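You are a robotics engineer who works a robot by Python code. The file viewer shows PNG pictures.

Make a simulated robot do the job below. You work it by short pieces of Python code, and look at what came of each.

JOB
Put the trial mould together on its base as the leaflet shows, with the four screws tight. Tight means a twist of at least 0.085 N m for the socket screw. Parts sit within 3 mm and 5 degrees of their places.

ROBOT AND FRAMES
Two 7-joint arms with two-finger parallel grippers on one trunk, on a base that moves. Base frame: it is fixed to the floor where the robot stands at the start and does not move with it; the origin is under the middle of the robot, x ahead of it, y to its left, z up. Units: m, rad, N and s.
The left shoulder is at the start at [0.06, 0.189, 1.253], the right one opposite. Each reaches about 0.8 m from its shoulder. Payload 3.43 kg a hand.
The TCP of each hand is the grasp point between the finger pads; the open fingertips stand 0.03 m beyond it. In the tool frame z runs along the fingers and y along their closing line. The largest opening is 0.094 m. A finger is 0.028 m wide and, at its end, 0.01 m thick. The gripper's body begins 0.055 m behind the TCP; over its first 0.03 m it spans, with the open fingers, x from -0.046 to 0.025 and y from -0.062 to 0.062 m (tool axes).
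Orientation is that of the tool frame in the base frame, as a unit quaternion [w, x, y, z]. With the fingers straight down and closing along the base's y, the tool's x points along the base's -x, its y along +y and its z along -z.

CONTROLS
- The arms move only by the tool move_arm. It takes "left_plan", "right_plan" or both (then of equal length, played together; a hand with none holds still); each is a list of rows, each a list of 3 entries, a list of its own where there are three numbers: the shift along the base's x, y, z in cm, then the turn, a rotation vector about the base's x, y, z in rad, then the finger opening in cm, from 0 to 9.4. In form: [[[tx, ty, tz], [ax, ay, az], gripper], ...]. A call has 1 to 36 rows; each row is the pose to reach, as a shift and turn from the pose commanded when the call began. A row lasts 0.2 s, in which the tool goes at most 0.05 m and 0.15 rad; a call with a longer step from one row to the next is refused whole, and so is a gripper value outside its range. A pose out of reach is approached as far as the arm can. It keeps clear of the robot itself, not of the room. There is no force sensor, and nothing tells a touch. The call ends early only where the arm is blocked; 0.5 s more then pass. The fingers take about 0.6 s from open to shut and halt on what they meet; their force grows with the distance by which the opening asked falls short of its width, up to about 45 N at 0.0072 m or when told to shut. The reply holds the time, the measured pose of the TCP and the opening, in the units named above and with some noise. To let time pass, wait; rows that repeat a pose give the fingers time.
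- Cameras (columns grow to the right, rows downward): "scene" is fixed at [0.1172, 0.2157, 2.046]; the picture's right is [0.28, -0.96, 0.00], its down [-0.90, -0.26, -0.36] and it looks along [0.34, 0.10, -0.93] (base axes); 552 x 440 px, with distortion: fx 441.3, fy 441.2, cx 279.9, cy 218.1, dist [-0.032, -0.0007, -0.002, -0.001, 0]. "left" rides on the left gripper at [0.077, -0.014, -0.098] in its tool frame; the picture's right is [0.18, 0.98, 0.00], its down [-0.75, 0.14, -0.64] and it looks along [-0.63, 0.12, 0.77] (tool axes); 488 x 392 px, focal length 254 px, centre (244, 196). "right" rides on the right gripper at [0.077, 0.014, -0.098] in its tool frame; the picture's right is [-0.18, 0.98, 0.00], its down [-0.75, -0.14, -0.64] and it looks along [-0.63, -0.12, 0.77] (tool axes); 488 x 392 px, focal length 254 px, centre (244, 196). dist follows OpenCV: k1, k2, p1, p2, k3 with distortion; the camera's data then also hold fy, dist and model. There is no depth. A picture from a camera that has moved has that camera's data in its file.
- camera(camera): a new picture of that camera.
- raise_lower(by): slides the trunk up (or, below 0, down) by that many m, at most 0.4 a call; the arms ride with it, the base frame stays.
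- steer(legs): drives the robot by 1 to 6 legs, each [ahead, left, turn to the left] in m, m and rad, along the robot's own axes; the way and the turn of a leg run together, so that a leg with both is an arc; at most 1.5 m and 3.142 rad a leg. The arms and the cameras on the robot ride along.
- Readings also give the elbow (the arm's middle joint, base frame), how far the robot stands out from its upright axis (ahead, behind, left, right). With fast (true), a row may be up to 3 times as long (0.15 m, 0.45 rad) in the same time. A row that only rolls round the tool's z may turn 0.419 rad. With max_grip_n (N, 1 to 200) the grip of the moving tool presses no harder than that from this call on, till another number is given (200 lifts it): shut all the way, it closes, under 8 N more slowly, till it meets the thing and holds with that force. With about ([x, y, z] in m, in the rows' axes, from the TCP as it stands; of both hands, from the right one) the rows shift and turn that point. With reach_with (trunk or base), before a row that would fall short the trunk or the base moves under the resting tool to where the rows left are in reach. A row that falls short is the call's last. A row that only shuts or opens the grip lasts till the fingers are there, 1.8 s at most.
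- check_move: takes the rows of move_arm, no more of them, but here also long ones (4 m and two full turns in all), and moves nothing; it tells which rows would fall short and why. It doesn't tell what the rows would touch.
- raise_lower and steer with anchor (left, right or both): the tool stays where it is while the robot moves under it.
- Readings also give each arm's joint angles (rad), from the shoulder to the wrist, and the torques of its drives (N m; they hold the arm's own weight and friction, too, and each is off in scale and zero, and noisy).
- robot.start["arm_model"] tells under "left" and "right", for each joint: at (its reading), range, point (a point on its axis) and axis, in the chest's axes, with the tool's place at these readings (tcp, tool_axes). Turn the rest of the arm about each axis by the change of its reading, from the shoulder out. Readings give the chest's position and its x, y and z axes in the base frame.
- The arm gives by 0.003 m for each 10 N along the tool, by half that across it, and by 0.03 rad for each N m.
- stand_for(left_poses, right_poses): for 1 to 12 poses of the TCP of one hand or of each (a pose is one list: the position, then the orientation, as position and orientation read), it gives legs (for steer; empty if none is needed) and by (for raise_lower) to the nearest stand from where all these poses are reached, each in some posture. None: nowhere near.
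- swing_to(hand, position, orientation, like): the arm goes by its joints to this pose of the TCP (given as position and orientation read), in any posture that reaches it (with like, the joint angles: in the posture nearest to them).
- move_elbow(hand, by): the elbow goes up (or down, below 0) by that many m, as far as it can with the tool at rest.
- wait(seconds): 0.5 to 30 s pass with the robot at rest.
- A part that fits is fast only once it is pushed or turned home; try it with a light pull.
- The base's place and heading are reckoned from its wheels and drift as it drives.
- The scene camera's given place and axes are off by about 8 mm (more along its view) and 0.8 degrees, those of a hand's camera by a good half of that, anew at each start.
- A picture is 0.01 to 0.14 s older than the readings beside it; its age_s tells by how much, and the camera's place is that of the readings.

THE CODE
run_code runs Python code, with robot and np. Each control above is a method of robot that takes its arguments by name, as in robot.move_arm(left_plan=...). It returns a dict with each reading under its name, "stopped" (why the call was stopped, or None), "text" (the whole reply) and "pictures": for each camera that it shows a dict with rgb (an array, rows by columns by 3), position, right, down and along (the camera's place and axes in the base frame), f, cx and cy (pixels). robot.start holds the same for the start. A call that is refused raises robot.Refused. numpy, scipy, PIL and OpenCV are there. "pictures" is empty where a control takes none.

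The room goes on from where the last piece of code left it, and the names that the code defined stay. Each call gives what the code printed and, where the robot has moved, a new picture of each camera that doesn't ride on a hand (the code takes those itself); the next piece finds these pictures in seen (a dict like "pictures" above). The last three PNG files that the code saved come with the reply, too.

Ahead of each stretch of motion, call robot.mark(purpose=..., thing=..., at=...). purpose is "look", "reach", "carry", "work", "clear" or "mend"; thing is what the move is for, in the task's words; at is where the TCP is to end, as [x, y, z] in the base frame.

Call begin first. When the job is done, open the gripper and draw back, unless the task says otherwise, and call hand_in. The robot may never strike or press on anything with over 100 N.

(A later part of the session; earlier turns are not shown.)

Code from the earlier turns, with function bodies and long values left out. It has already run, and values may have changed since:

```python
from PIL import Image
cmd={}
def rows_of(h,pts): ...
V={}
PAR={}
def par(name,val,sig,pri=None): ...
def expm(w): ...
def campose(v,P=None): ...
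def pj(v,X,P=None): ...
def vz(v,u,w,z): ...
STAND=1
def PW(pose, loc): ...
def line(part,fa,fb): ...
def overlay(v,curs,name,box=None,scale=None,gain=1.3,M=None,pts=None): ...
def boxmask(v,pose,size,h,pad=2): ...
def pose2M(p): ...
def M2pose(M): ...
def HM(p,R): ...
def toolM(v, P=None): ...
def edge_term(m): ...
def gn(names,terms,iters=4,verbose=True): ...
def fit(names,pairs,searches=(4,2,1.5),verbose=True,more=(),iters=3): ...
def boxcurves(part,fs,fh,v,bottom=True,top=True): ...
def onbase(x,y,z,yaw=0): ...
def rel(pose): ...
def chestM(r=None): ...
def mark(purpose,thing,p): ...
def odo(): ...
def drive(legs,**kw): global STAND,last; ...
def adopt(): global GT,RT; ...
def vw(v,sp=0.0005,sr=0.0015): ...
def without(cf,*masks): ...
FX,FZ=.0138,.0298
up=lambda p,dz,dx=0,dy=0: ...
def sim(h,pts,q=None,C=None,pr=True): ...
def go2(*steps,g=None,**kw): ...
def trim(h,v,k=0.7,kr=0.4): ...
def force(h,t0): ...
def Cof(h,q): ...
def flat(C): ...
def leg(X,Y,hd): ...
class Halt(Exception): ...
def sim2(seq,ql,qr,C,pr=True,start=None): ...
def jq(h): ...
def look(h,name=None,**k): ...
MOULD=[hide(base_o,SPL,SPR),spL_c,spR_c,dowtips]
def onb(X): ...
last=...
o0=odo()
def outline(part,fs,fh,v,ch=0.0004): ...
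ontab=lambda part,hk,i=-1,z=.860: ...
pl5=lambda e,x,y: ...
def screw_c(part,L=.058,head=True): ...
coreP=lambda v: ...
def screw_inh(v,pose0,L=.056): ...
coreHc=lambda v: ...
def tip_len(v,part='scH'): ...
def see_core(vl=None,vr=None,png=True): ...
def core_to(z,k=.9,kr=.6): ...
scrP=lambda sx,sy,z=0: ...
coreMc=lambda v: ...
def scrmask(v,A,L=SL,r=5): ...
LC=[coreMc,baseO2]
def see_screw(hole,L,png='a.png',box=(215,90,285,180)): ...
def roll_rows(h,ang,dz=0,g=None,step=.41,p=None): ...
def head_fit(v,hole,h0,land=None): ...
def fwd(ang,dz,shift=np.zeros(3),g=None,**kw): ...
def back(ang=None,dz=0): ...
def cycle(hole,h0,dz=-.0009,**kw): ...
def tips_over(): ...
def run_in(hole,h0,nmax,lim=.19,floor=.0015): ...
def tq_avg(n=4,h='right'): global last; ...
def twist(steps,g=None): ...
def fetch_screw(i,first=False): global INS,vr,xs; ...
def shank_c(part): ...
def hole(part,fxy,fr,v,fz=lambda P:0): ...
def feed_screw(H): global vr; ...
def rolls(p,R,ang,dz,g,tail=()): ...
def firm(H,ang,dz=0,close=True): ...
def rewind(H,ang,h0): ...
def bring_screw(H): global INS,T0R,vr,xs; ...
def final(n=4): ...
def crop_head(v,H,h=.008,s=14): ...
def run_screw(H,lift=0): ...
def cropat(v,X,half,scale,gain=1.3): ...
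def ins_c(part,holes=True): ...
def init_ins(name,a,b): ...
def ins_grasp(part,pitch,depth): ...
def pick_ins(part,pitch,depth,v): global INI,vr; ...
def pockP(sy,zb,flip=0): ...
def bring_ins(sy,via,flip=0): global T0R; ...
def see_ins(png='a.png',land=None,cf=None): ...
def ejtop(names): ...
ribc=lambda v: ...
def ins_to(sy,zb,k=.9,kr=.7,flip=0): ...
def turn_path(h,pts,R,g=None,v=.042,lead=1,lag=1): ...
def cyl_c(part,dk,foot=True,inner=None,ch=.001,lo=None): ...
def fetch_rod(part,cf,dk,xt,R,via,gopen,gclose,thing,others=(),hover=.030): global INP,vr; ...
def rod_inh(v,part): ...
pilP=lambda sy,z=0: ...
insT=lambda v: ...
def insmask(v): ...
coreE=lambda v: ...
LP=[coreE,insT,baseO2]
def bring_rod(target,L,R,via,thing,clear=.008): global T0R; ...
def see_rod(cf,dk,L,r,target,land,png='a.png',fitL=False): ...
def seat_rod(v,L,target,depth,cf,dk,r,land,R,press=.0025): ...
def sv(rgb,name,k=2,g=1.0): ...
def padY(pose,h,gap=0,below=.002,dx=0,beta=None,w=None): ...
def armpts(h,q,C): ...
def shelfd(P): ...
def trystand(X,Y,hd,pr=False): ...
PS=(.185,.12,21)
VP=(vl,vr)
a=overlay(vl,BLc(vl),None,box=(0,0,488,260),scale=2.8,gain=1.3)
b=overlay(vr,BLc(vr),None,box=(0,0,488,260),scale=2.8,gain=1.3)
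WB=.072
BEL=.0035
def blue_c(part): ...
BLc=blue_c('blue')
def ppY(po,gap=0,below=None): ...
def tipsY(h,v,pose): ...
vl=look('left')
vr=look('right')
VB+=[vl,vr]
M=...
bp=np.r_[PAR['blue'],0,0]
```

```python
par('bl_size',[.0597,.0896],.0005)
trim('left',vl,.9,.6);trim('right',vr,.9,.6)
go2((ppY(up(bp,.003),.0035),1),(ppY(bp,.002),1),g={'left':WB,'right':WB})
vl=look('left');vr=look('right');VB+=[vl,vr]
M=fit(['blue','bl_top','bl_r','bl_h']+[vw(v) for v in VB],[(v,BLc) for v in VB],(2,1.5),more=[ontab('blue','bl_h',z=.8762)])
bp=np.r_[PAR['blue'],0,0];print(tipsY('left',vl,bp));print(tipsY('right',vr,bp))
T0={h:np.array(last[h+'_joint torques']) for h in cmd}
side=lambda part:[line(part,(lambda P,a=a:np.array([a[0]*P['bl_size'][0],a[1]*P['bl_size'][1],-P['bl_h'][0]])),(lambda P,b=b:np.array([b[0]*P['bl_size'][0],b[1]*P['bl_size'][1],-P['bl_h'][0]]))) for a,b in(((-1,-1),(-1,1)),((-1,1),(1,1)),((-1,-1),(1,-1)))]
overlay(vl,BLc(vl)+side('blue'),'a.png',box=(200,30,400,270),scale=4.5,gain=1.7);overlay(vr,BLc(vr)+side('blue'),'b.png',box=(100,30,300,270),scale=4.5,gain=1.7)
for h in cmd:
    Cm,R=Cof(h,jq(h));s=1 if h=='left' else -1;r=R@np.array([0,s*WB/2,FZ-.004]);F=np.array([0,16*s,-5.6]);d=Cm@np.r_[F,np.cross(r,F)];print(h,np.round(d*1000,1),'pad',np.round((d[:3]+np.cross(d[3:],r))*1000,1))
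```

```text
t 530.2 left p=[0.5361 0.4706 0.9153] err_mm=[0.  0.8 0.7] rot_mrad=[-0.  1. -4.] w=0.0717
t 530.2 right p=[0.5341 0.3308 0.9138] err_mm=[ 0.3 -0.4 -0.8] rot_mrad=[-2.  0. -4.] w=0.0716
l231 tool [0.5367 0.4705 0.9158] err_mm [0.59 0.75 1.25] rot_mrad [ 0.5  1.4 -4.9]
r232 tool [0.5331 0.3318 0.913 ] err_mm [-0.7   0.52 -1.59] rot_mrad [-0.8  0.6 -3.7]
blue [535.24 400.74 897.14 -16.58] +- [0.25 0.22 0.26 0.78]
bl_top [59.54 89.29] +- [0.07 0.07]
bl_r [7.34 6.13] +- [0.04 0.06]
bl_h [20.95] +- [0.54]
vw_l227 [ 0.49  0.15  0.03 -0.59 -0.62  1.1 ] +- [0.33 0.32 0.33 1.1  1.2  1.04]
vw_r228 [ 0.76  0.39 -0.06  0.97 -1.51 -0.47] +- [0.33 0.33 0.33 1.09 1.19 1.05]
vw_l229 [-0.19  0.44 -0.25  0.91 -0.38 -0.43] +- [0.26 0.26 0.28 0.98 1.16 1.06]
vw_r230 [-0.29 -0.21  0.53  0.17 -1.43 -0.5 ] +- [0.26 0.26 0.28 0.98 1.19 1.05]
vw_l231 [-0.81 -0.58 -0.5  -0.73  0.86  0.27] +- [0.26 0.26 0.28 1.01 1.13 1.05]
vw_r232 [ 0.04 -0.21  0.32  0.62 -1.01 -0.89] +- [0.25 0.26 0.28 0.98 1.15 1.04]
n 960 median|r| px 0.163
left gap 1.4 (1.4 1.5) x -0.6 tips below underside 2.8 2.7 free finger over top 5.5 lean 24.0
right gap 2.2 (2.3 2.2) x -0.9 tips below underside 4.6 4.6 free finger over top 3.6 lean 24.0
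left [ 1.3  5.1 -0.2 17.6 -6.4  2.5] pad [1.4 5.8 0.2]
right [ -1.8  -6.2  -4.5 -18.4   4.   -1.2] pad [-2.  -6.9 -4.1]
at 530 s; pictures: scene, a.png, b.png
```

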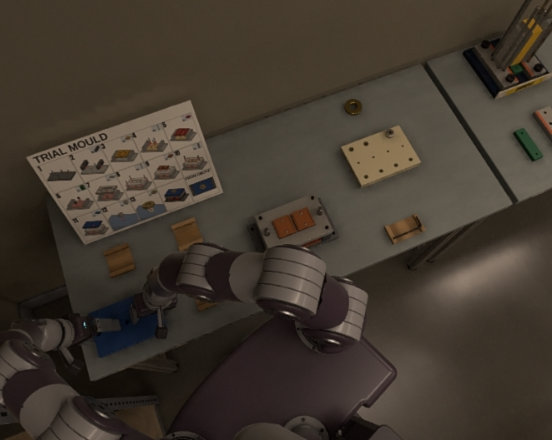

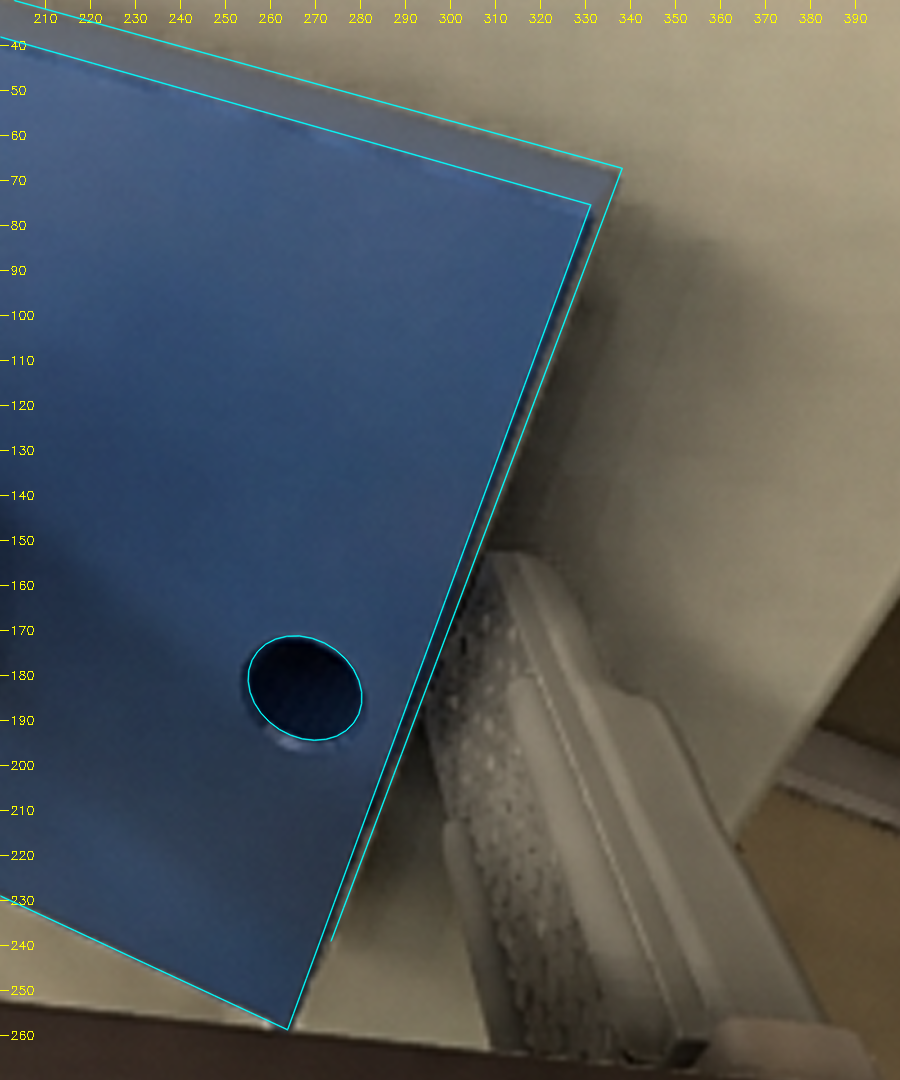

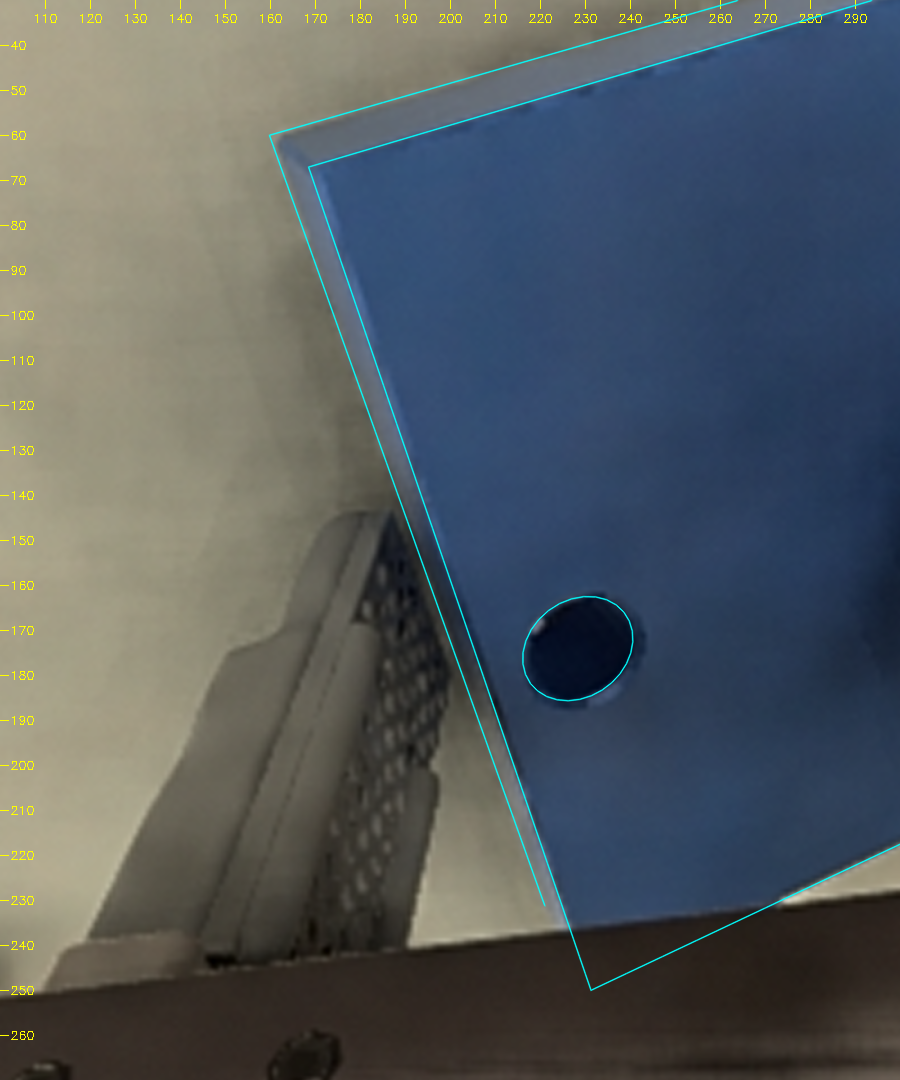

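```python
NB=16;WT=5.6
def loadedY(steps,Ns,wts):
    out=[{} for s in steps]
    for h in steps[0]:
        qs=sim(h,[s[h] for s in steps],pr=False);sg=1 if h=='left' else -1
        for o,s,q,N,wt in zip(out,steps,qs,Ns,wts):
            Cm,R=Cof(h,q);r=R@np.array([0,sg*WB/2,FZ-.004]);u=R[:,1]*[1,1,0];u/=np.linalg.norm(u);F=sg*N*u+[0,0,-wt];d=Cm@np.r_[F,np.cross(r,F)]
            o[h]=dict(p=s[h]['p']-d[:3],R=expm(-d[3:])@s[h]['R'])
    return out
pqY=lambda po:ppY(po,-.0006)
HBc=blue_c('held')
def seeY(pose,statics=(),sig=[.003,.003,.004,.02,.03,.04],searches=(6,3,1.5),extra=(),png=True,views=None):
    vl,vr=views or (look('left'),look('right'));par('held',pose,sig)
    for s in searches:
        prs=[(vl,HBc),(vr,HBc)]
        for v in (vl,vr):
            m=boxmask(v,PAR['held'],PAR['bl_size'],PAR['bl_h'][-1],pad=3);prs+=[(v,without(c,m)) for c in statics]
        M=fit(['held',vw(vl),vw(vr)]+list(extra),prs,(s,),verbose=False)
    print('  plate',np.round(PAR['held']*1000,1),'on base',rel(PAR['held']));print(' ',tipsY('left',vl,PAR['held']));print(' ',tipsY('right',vr,PAR['held']))
    print('  corr',np.round(PAR['vw_'+vl]*1000,1),np.round(PAR['vw_'+vr]*1000,1),'res',np.round(np.median(np.abs(np.concatenate([edge_term(m)[0](PAR) for m in M])))*.3,2),'F',[force(h,T0[h]) for h in cmd])
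    if png:
        for v,n in((vl,'a.png'),(vr,'b.png')): overlay(v,[m['cur'] for m in M if m['v']==v],n,box=(0,0,488,280),scale=2.6,gain=1.5,M=M)
    return vl,vr
trim('left',vl,.6,.4);trim('right',vr,.6,.4)
mark('carry','blue plate',pqY(onbase(0,0,.093))['left']['p'])
st=loadedY([ppY(bp,0),ppY(bp,-.0003),pqY(bp),pqY(up(bp,.001)),pqY(up(bp,.004)),pqY(up(bp,.008))],[3,9,NB,NB,NB,NB],[0,1.5,4,WT,WT,WT])
go2(*[(s,1) for s in st])
vl,vr=seeY(up(bp,.008))
```

```text
t 531.8 left p=[0.5365 0.4688 0.9222] err_mm=[ 1.4  6.5 -0.5] rot_mrad=[21. -2.  1.] w=0.0731
t 531.8 right p=[0.5342 0.3335 0.9237] err_mm=[-1.8 -6.7 -3.4] rot_mrad=[-21.   8.  -0.] w=0.0731
l233 tool [0.5358 0.4687 0.9234] err_mm [0.8  6.33 0.63] rot_mrad [20.3 -2.4  2.4]
r234 tool [0.5336 0.3339 0.9237] err_mm [-2.45 -6.31 -3.35] rot_mrad [-20.8   7.8   1. ]
  plate [535.  401.1 906.  -11.8  -4.1   6.2] on base [-72.08 500.76  30.11   5.03  -4.21   6.11]
  left gap 0.3 (0.2 0.4) x -0.2 tips below underside 3.3 3.3 free finger over top 5.1 lean 23.7
  right gap -0.1 (-0.1 -0.1) x -0.3 tips below underside 3.7 3.8 free finger over top 5.2 lean 24.1
  corr [-0.3 -0.4  0.  -0.8  0.2 -2.1] [ 0.3  0.4 -0.1  0.7 -0.2  1.5] res 0.18 F [array([  1. , -14.5,   4.4]), array([-0.4, 13.4,  5.6])]
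at 532 s; pictures: scene, a.png, b.png
```

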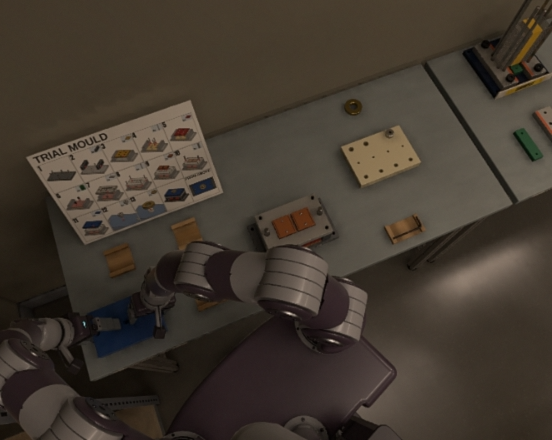

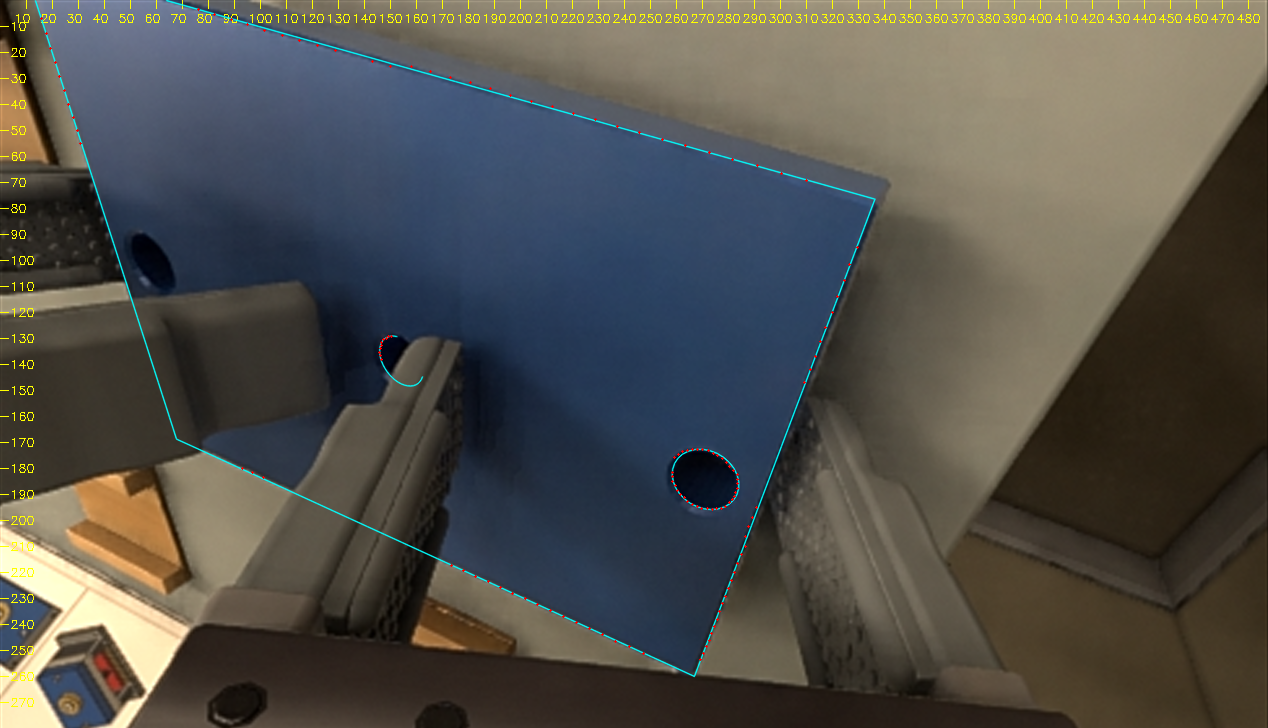

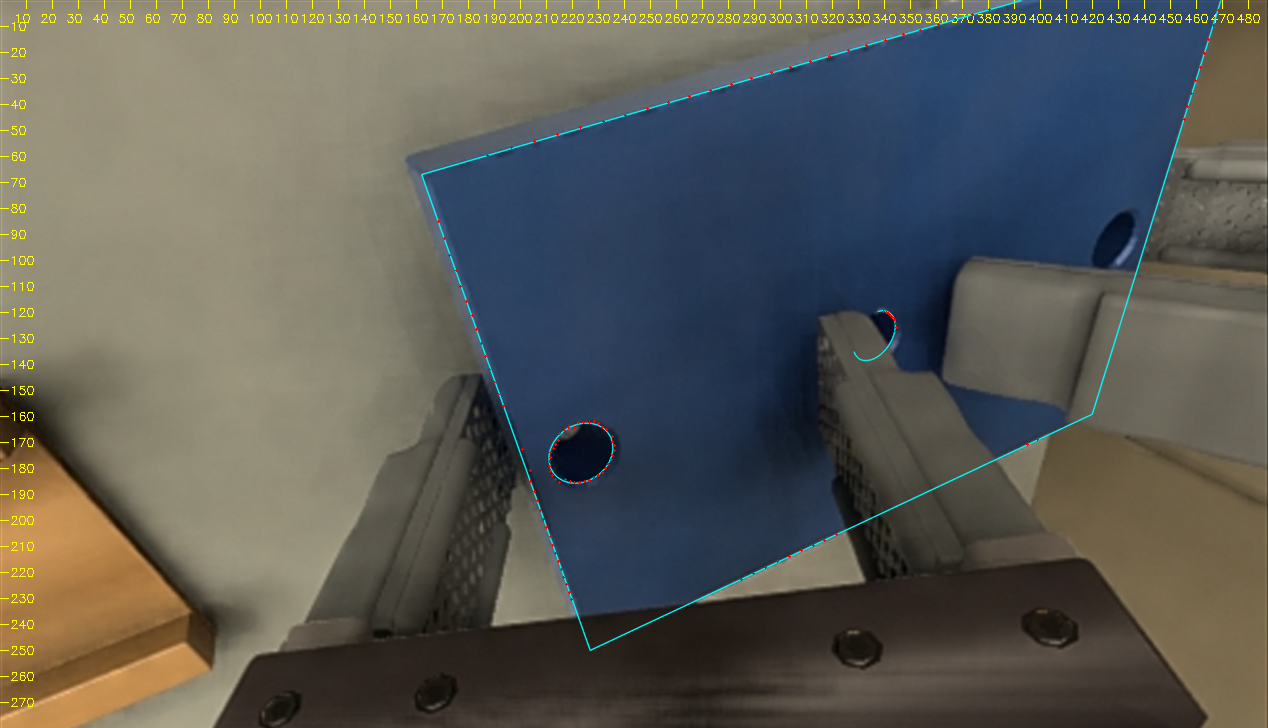

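```python
def carryY(poses,N=None,wt=None):
    st=loadedY([pqY(q) for q in poses],[N or NB]*len(poses),[WT if wt is None else wt]*len(poses));mn=sim2(st,jq('left'),jq('right'),chestM(),False)
    t=robot.check_move(**{h+'_plan':rows_of(h,[(s[h]['p'],s[h]['R'],WB) for s in st]) for h in cmd})['text'];print('clear',round(mn,3),t)
    if mn<.108 or 'every row' not in t: raise Halt('check')
    return go2(*[(s,1) for s in st])
WT=5.0;NB=17
zs=[.012,.022,.038,.058,.078,.095,.107,.113]
carryY([up(bp,z) for z in zs]);PC=up(bp,zs[-1])
vl,vr=seeY(PC);print(jq('left'),jq('right'),chestM()[:3,3],shelfd(armpts('left',jq('left'),chestM())))
```

```text
clear 0.236 every row is in reach
t 533.8 left p=[0.5362 0.4667 1.0268] err_mm=[ 0.8  4.4 -0.9] rot_mrad=[20. -6.  6.] w=0.0731
t 533.8 right p=[0.5356 0.3327 1.0289] err_mm=[-0.  -6.6 -2.8] rot_mrad=[-20.  10.   6.] w=0.0731
l235 tool [0.5359 0.467  1.0262] err_mm [ 0.52  4.71 -1.52] rot_mrad [20.2 -6.8  6.2]
r236 tool [0.5349 0.3334 1.0284] err_mm [-0.71 -5.9  -3.26] rot_mrad [-19.4   9.3   5.9]
  plate [ 535.9  400.3 1009.9   -9.   -11.2   11.5] on base [-71.17 500.07 134.06   7.83 -11.39  11.27]
  left gap -0.0 (-0.2 0.1) x -0.3 tips below underside 3.5 3.8 free finger over top 4.3 lean 23.3
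  right gap -0.1 (-0.1 -0.0) x -0.2 tips below underside 3.7 3.9 free finger over top 5.6 lean 24.6
  corr [-0.1 -0.2  0.2 -0.8 -0.2  0.6] [ 0.1  0.2 -0.2  0.5  0.2 -0.8] res 0.16 F [array([  0.4, -14.2,   4.5]), array([ 1.4, 14.7,  4.6])]
[ 0.204  0.618  0.674  1.264  0.456  0.876 -0.927] [-0.534  0.267  1.075  1.297  1.012  0.3   -0.038] [0.1832 0.1206 1.2821] 0.10481078749877576
at 534 s; pictures: scene, a.png, b.png
```

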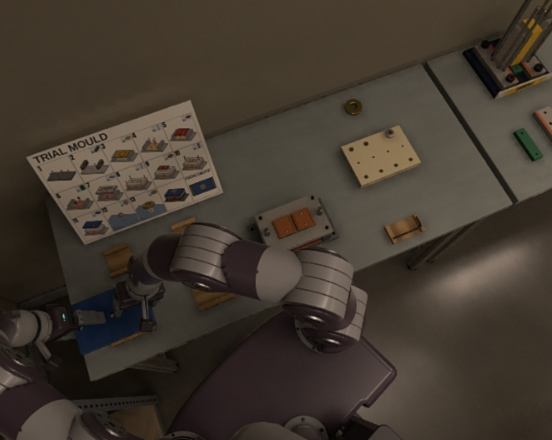

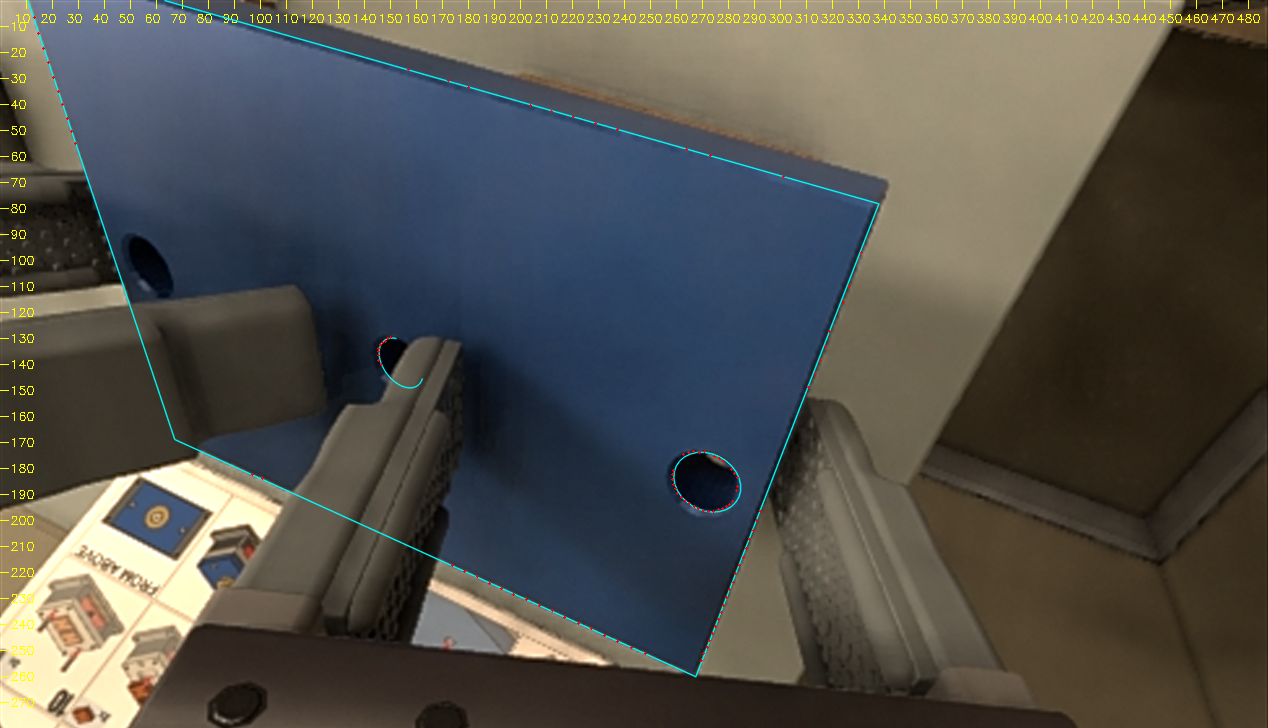

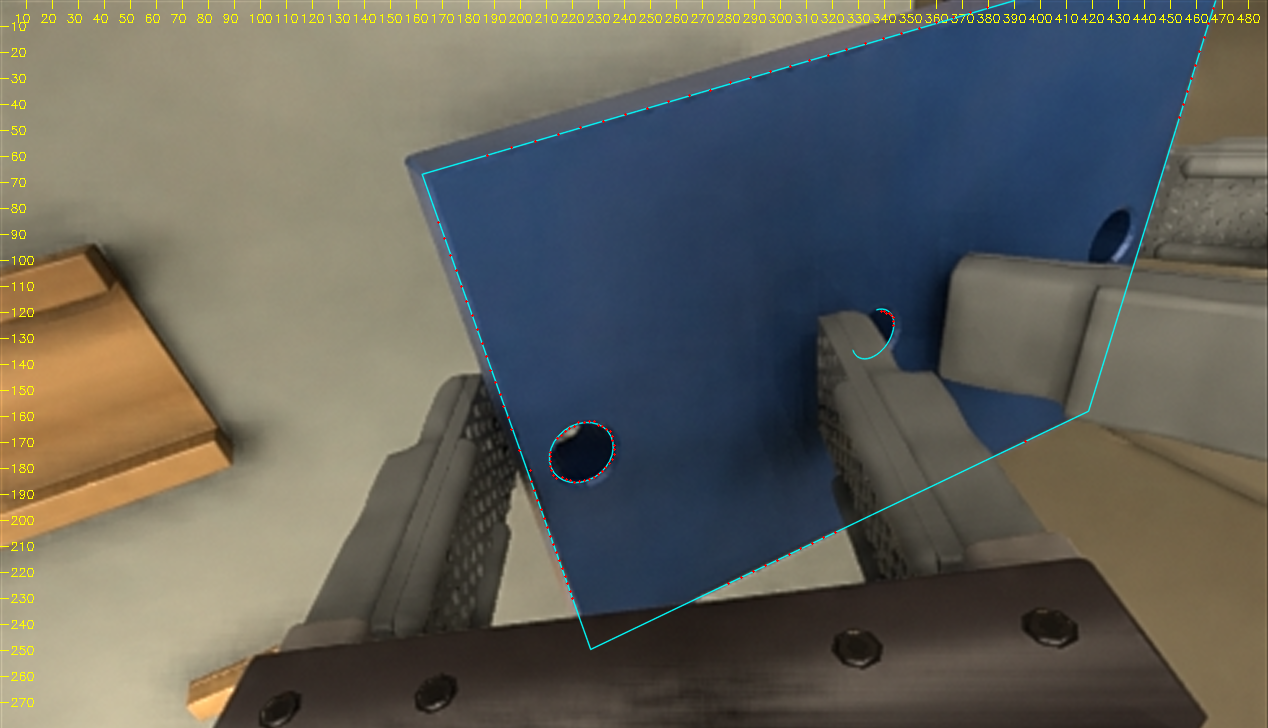

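```python
for sy,nm in((1,'pL'),(-1,'pR')): par(nm,np.r_[pilP(sy,.0955)[:3],0],[.001,.001,.002,1e-5])
par('pM_d',[.00665,.031,0],[.0002,.001,1e-5])
PLc=cyl_c('pL','pM_d',foot=False);PRc=cyl_c('pR','pM_d',foot=False)
M=fit(['pL','pR']+[vw(v,.0007,.002) for v in VP+('r224',)],[(v,c) for v in VP+('r224',) for c in[PLc,PRc]+list(LP)],(3,1.5),verbose=False)
print(onb(PAR['pL'][:3]),onb(PAR['pR'][:3]),PAR['pL'],PAR['pR'])
ims=[overlay(v,PLc(v)+PRc(v),None,box=(0,0,488,160),scale=2.8,gain=1.3,M=M) for v in VP];Image.fromarray(np.vstack(ims)).save('c.png')
if max(PAR['pL'][2],PAR['pR'][2])>.974: raise Halt('pillars high')
Dm=pose2M(np.r_[PAR['base'][:2],0,PAR['base'][3]])@np.linalg.inv(pose2M(np.r_[PAR['held'][:2],0,PAR['held'][3]]));N_=Dm@flat(chestM());print(N_[:2,3],np.degrees(np.arctan2(N_[1,0],N_[0,0])))
o0=odo();H0=pose2M(PAR['held']);PC0=pose2M(PC)
drive([leg(N_[0,3],N_[1,3],np.degrees(np.arctan2(N_[1,0],N_[0,0])))])
Dd=odo()@np.linalg.inv(o0);PC=M2pose(Dd@PC0);print('PC',PC)
vl,vr=seeY(M2pose(Dd@H0),png=False)
for v,n in((vl,'a.png'),(vr,'b.png')): overlay(v,HBc(v)+[c for l in MOULD for c in l(v)],n,box=(0,0,488,280),scale=2.6,gain=1.5)
```

```text
[ -0.78  75.92 161.09] [  0.42 -77.01 160.  ] [ 0.5991 -0.0249  1.037   0.    ] [ 0.5977 -0.1779  1.0359  0.    ]
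Traceback (most recent call last):
  File "code213", line 7, in <module>
    if max(PAR['pL'][2],PAR['pR'][2])>.974: raise Halt('pillars high')
                                            ^^^^^^^^^^^^^^^^^^^^^^^^^^
Halt: pillars high
at 534 s; pictures: c.png
```

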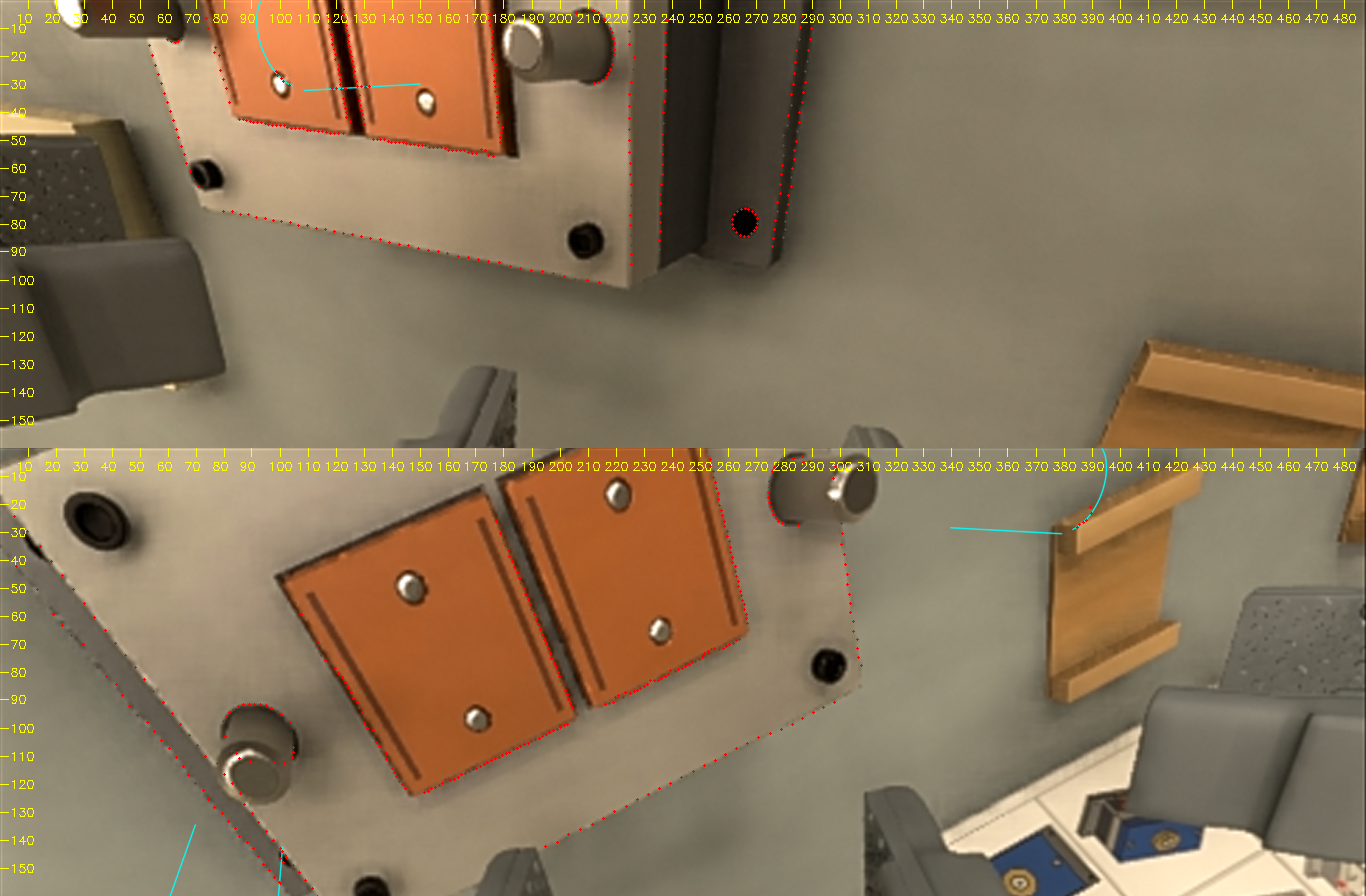

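```python
for sy,nm in((1,'pL'),(-1,'pR')): par(nm,np.r_[pilP(sy,.031)[:3],0],[.001,.001,.002,1e-5])
for v in VP+('r224',): PAR['vw_'+v]=np.zeros(6)
PLc=cyl_c('pL','pM_d',foot=False,ch=.0015);PRc=cyl_c('pR','pM_d',foot=False,ch=.0015)
M=fit(['pL','pR']+[vw(v,.0007,.002) for v in VP+('r224',)],[(v,c) for v in VP+('r224',) for c in[PLc,PRc]+list(LP)],(3,1.5),verbose=False)
print(onb(PAR['pL'][:3]),onb(PAR['pR'][:3]),PAR['pL'],PAR['pR'])
ims=[overlay(v,PLc(v)+PRc(v),None,box=(0,0,340,135),scale=4,gain=1.3,M=M) for v in VP];Image.fromarray(np.vstack(ims)).save('c.png')
```

```text
[-0.13 77.17 94.85] [  0.34 -76.52  95.56] [ 0.5998 -0.0237  0.9707  0.    ] [ 0.5977 -0.1774  0.9714 -0.    ]
at 534 s; pictures: c.png
```

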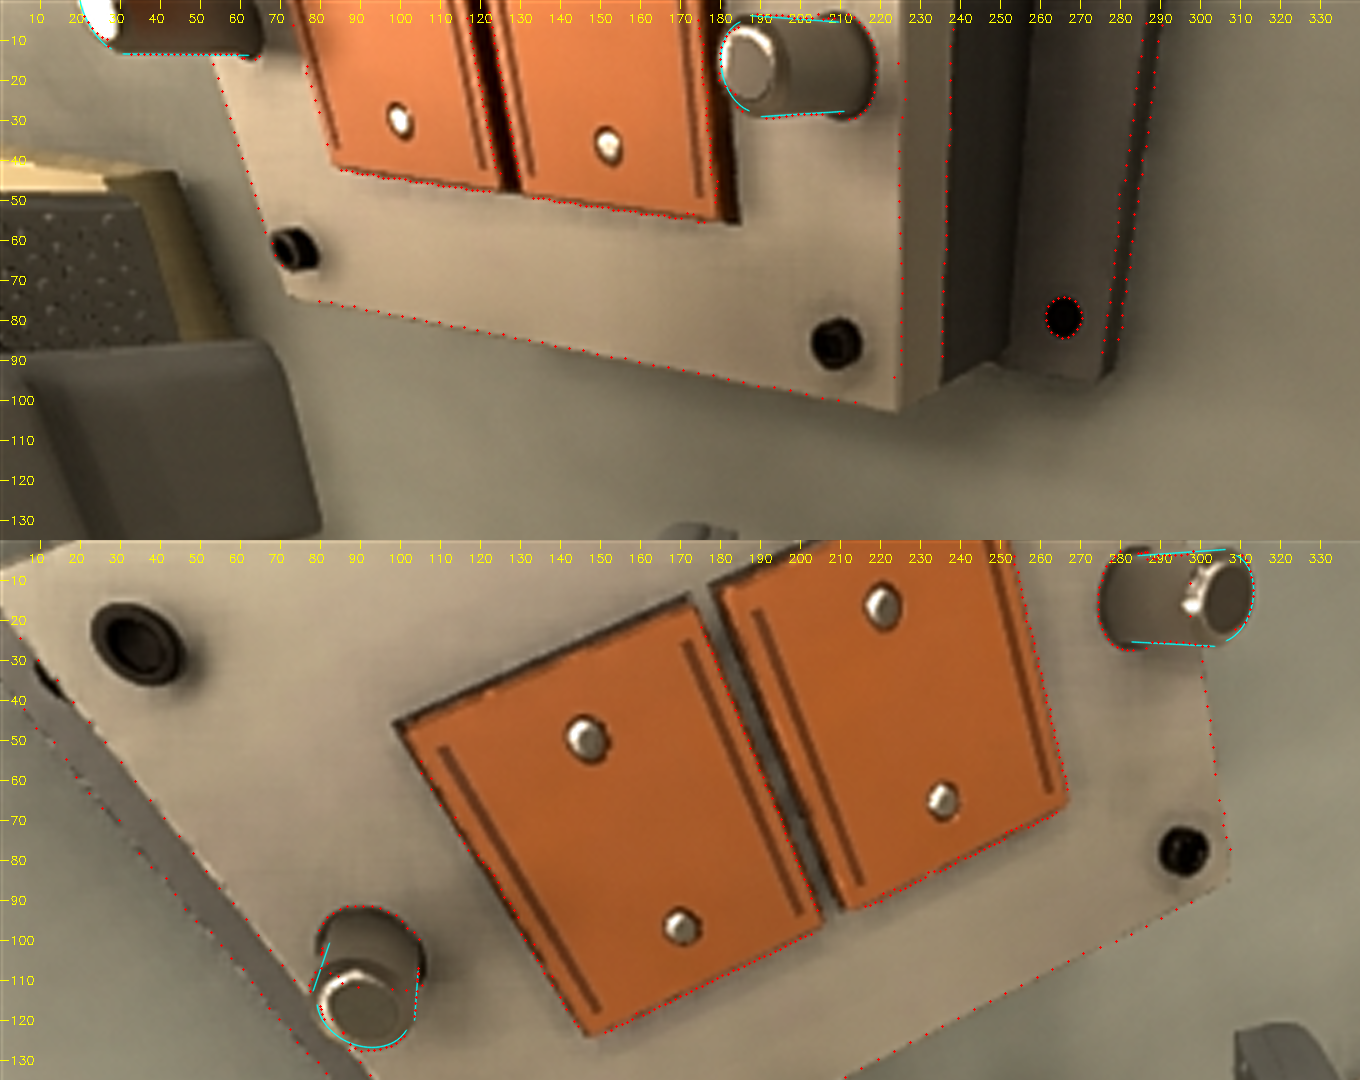

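```python
Dm=pose2M(np.r_[PAR['base'][:2],0,PAR['base'][3]])@np.linalg.inv(pose2M(np.r_[PAR['held'][:2],0,PAR['held'][3]]));N_=Dm@flat(chestM());print(N_[:2,3],np.degrees(np.arctan2(N_[1,0],N_[0,0])))
C0=flat(chestM());H0=pose2M(PAR['held']);PC0=pose2M(PC);cmd0={h:HM(*cmd[h]) for h in cmd};ms0={h:HM(V[v]['tp'],V[v]['tR']) for h,v in(('left',vl),('right',vr))}
drive([leg(N_[0,3],N_[1,3],np.degrees(np.arctan2(N_[1,0],N_[0,0])))])
Dd=HM(*cmd['left'])@np.linalg.inv(cmd0['left']);PC=M2pose(Dd@PC0);print('PC',PC)
vl,vr=seeY(M2pose(Dd@H0),png=False)
for v,n in((vl,'a.png'),(vr,'b.png')): overlay(v,HBc(v)+[c for l in LC for c in l(v)],n,box=(0,0,488,280),scale=2.6,gain=1.5)
```

```text
[ 0.2438 -0.3778] 20.464149439795086
robot at [ 0.2418 -0.391 ] yaw 0.34769999147751984 ['left p=[ 0.5988 -0.0449  1.027 ] err_mm=[-3.8  7.  -1.1] rot_mrad=[18. -7. 14.] w=0.0731', 'right p=[ 0.5973 -0.1784  1.0293] err_mm=[-2.8 -3.6 -2.7] rot_mrad=[-15.   8.  12.] w=0.0731']
PC [ 0.6011 -0.1134  1.0105 -0.0386  0.     -0.    ]
l237 tool [ 0.5997 -0.0442  1.0269] err_mm [-2.98  7.65 -1.19] rot_mrad [18.  -7.1 13. ]
r238 tool [ 0.5973 -0.1774  1.0292] err_mm [-2.89 -2.65 -2.83] rot_mrad [-17.3   7.8  12.3]
  plate [ 598.9 -111.9 1011.   -16.2   -6.2   14.7] on base [  0.47 -11.   135.08   0.69  -6.4   14.56]
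  left gap 0.4 (0.1 0.7) x 0.1 tips below underside 3.7 4.1 free finger over top 4.6 lean 23.7
  right gap -1.4 (-1.4 -1.5) x -0.3 tips below underside 4.1 4.4 free finger over top 4.9 lean 24.4
  corr [-0.2 -0.6  0.8 -1.  -0.1 -0.4] [ 0.3  0.5 -0.8 -0.4 -0.  -0.2] res 0.27 F [array([ -0.1, -13.7,   4.5]), array([ 1.9, 14.2,  5.1])]
at 552 s; pictures: scene, a.png, b.png
```

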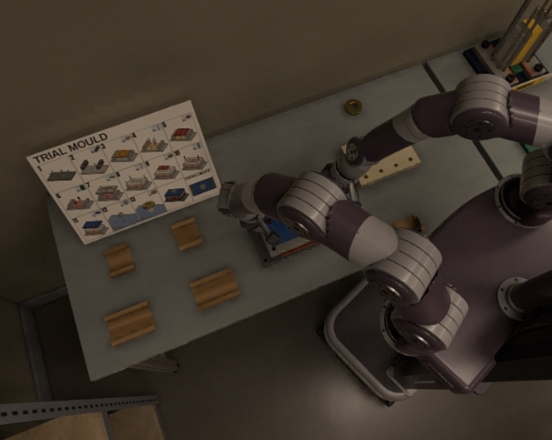

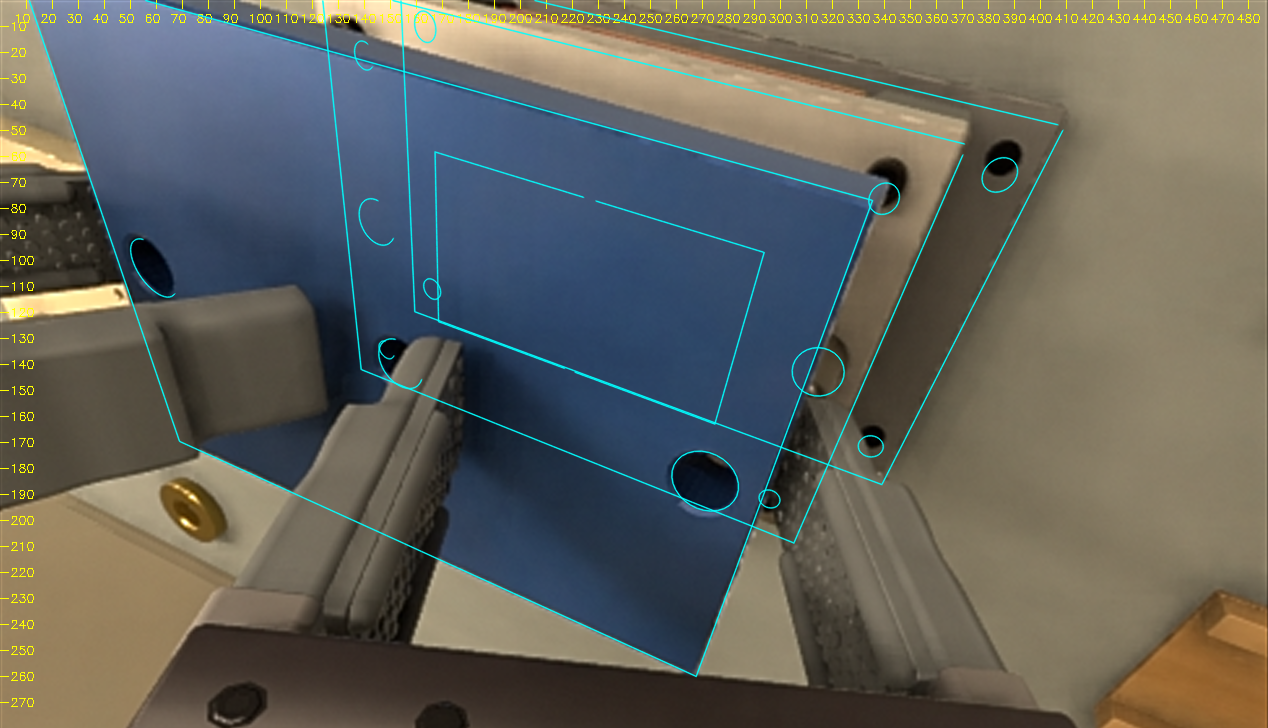

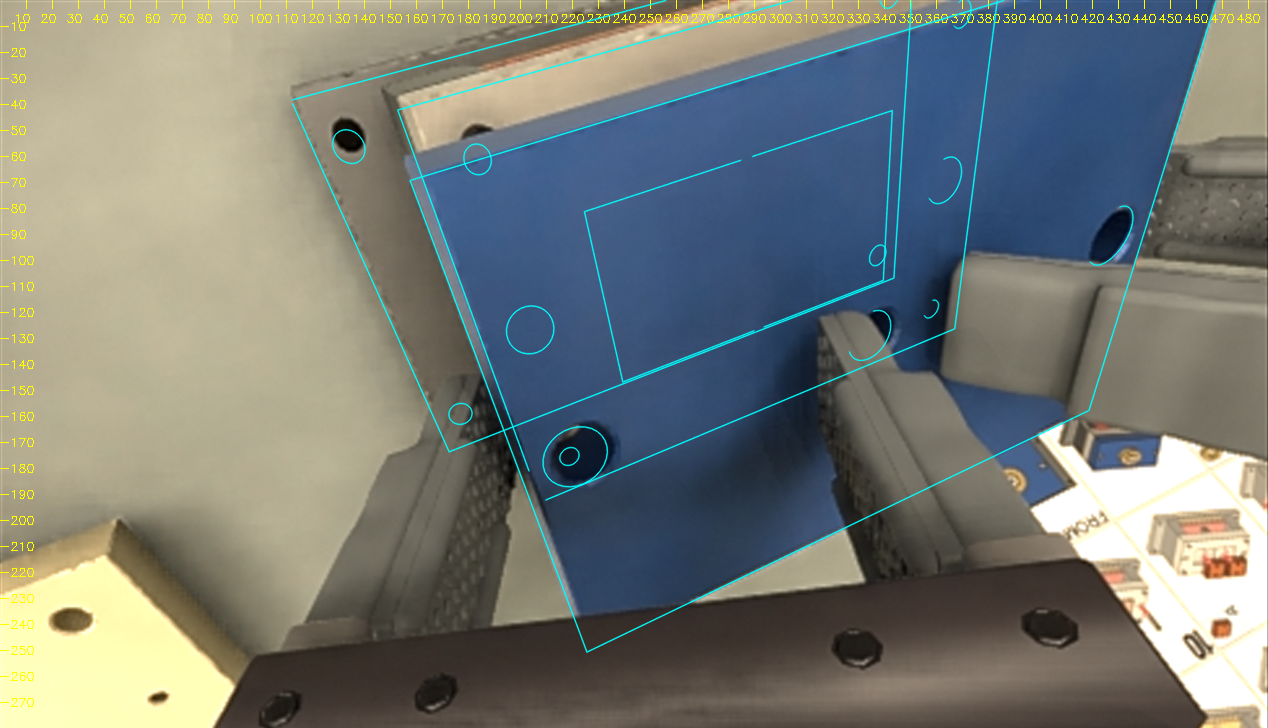

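```python
INB={h:np.linalg.inv(toolM(v))@H0 for h,v in(('left','l235'),('right','r236'))}
def blue_c2(part):
    def cf(v):
        o,_=campose(v);ol=(np.linalg.inv(pose2M(PAR[part]))@np.r_[o,1])[:3];C=[];cs=[(-1,-1),(1,-1),(1,1),(-1,1)]
        T_=lambda c:(lambda P:np.array([c[0]*P['bl_top'][0],c[1]*P['bl_top'][1],0]));B_=lambda c:(lambda P:np.array([c[0]*P['bl_size'][0],c[1]*P['bl_size'][1],-P['bl_h'][0]+.0003]))
        for i in range(4):
            a,b=cs[i],cs[(i+1)%4];n=(np.array(a)+b)/2;vis=ol[:2]@n>PAR['bl_size']@np.abs(n)
            C.append(line(part,T_(a),T_(b)))
            if vis and n[0]: C.append(line(part,B_(a),B_(b)))
        C+=[hole(part,lambda P,s=s:np.array([0,s*P['pil'][0]]),lambda P:P['bl_r'][0],v) for s in(-1,1)]
        return C
    return cf
HBc=blue_c2('held')
def guess(vl,vr):
    a=toolM(vl)@INB['left'];b=toolM(vr)@INB['right'];pl_=(a@[0,.09,0,1])[:3];pr_=(b@[0,-.09,0,1])[:3];d=pl_-pr_;pa,pb=M2pose(a),M2pose(b)
    return np.r_[(pl_+pr_)/2,np.arctan2(-d[0],d[1]),d[2]/.18,(pa[5]+pb[5])/2]
for v in(vl,vr): PAR['vw_'+v]=np.zeros(6)
bolt=lambda sx,sy:PW(PAR['base'],[sx*.05,sy*.104,0])[0]
obs=[(vl,385.5,60.5,bolt(-1,1)),(vl,335.5,167.5,bolt(1,1)),(vr,133.5,51.5,bolt(-1,-1))]
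print([np.round((X-vz(v,u,w,X[2]))*1000,1) for v,u,w,X in obs])
k_='st%d'%STAND
gn([k_],[(lambda P,v=v,u=u,w=w,X=X:(pj(v,X,P)[0]-[u,w])/.7,1.0,5.0) for v,u,w,X in obs],4,True)
par('held',guess(vl,vr),.003);print(rel(PAR['held']))
vl,vr=seeY(guess(vl,vr),statics=LC,searches=(2.5,1.5,1.5),extra=[k_],views=(vl,vr));print(PAR[k_]*1000)
```

```text
[array([4.4, 0.5, 0. ]), array([4.8, 0.1, 0. ]), array([ 3.4, -0.8,  0. ])]
st8 [ 3.9  -0.16  0.04  0.03 -0.01 -3.91] +- [0.31 0.34 0.3  0.7  0.7  2.76]
[  4.33  -9.9  134.77  -8.66 -14.24  10.51]
  plate [ 602.8 -111.2 1010.3  -26.7   -9.8    6.6] on base [  4.39 -10.32 134.46  -9.89  -9.94   6.4 ]
  left gap 0.1 (-0.0 0.1) x -0.5 tips below underside 3.1 3.3 free finger over top 4.8 lean 23.3
  right gap 0.0 (0.0 -0.0) x -0.4 tips below underside 3.5 3.6 free finger over top 5.7 lean 24.5
  corr [ 0.1 -0.1  0.4  2.5 -0.5  0.8] [-0.1  0.1 -0.3 -2.1  0.8 -0.7] res 0.23 F [array([ -0.1, -13.7,   4.5]), array([ 1.9, 14.2,  5.1])]
[ 3.8037 -0.4957  0.0382  0.2456  0.0886 -3.1046]
at 552 s; pictures: a.png, b.png
```

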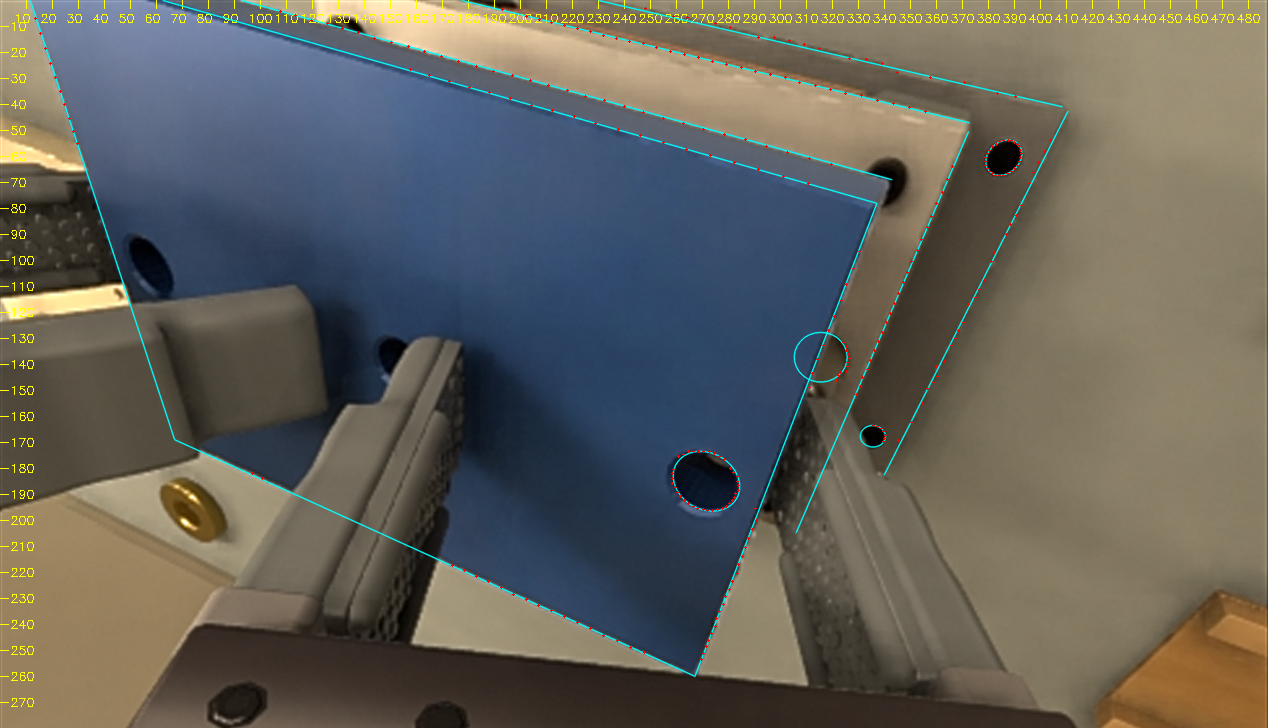

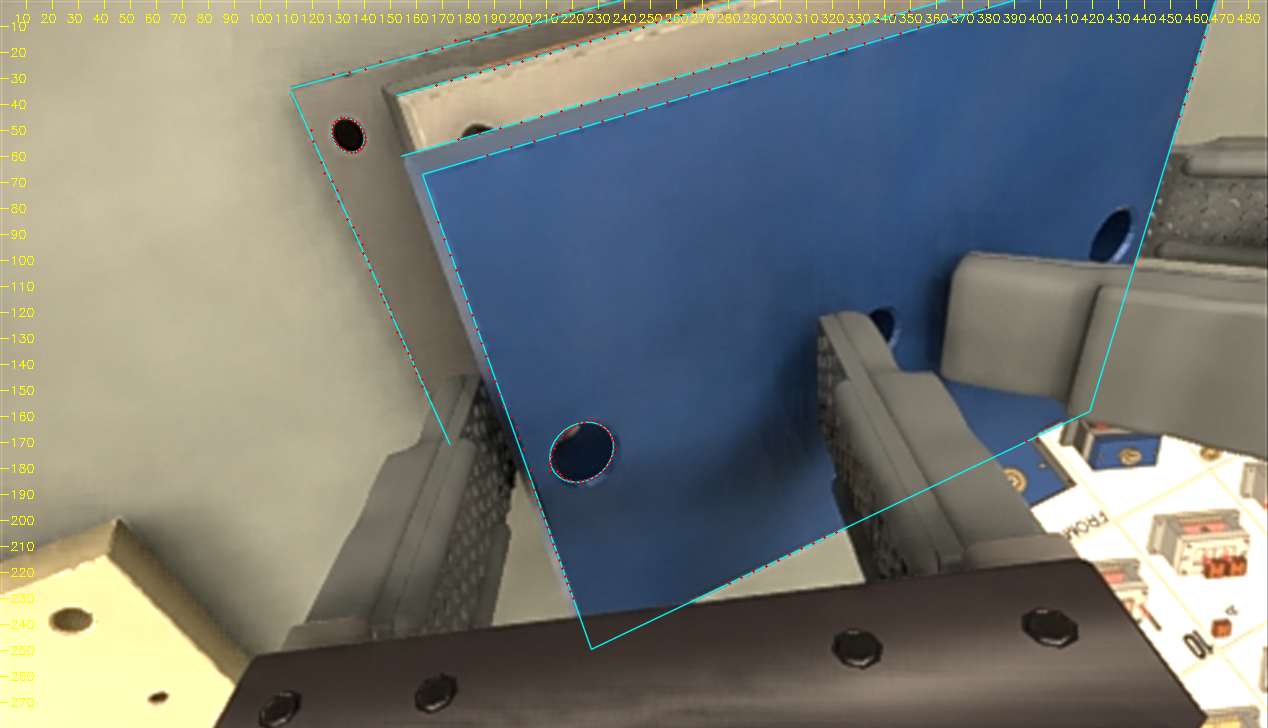

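```python
c0=HM(*cmd['left']);adopt();PC=M2pose(HM(*cmd['left'])@np.linalg.inv(c0)@pose2M(PC))
BIAS=(PC-PAR['held'])*np.array([1,1,1,.9,.7,.6]);print('bias',BIAS*1000)
want=onbase(0,0,.1195);tg=want+BIAS
carryY([PC+(tg-PC)*np.array([f,f,g_,f,f,f]) for f,g_ in((.3,.03),(.75,.25),(1,.65),(1,1))]);PC=tg
vl=look('left');vr=look('right');vl,vr=seeY(guess(vl,vr),statics=LC,searches=(3,1.5,1.5),views=(vl,vr))
def holeerr():
    H=pose2M(PAR['held']);return [np.round(((H@[0,s*PAR['pil'][0],-PAR['bl_h'][0],1])[:3]-PAR[n][:3])*1000,2) for s,n in((1,'pL'),(-1,'pR'))]
print(holeerr())
```

```text
bias [  2.0508  -2.6587   0.1746 -13.4396   7.0644  -3.8921]
clear 0.237 every row is in reach
t 553.2 left p=[ 0.5997 -0.0349  1.0131] err_mm=[-1.8  7.3 -0.5] rot_mrad=[18. -8. 14.] w=0.073
t 553.2 right p=[ 0.5969 -0.1684  1.0128] err_mm=[-3.3 -3.5 -3.9] rot_mrad=[-21.   7.   8.] w=0.0729
l239 tool [ 0.5992 -0.0344  1.0132] err_mm [-2.37  7.83 -0.32] rot_mrad [17.7 -7.3 13.5]
r240 tool [ 0.5964 -0.1679  1.0126] err_mm [-3.77 -3.1  -4.14] rot_mrad [-21.9   7.2   8.5]
  plate [ 598.3 -101.5  995.   -18.    -1.8    2.4] on base [ -0.3   -0.7  119.06  -1.17  -1.88   2.36]
  left gap 0.0 (-0.0 0.1) x -0.6 tips below underside 3.0 3.2 free finger over top 5.0 lean 23.4
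  right gap -0.0 (-0.0 -0.1) x -0.4 tips below underside 3.6 3.7 free finger over top 5.3 lean 24.2
  corr [-0.6 -0.6 -0.6  1.9 -0.3 -0.4] [ 0.2 -0.1  0.1 -2.2 -0.1 -1. ] res 0.25 F [array([ -0.5, -13.5,   4.2]), array([ 2.2, 12.7,  6. ])]
[array([-0.15, -1.03,  3.12]), array([-0.8 , -1.08,  2.7 ])]
at 553 s; pictures: scene, a.png, b.png
```

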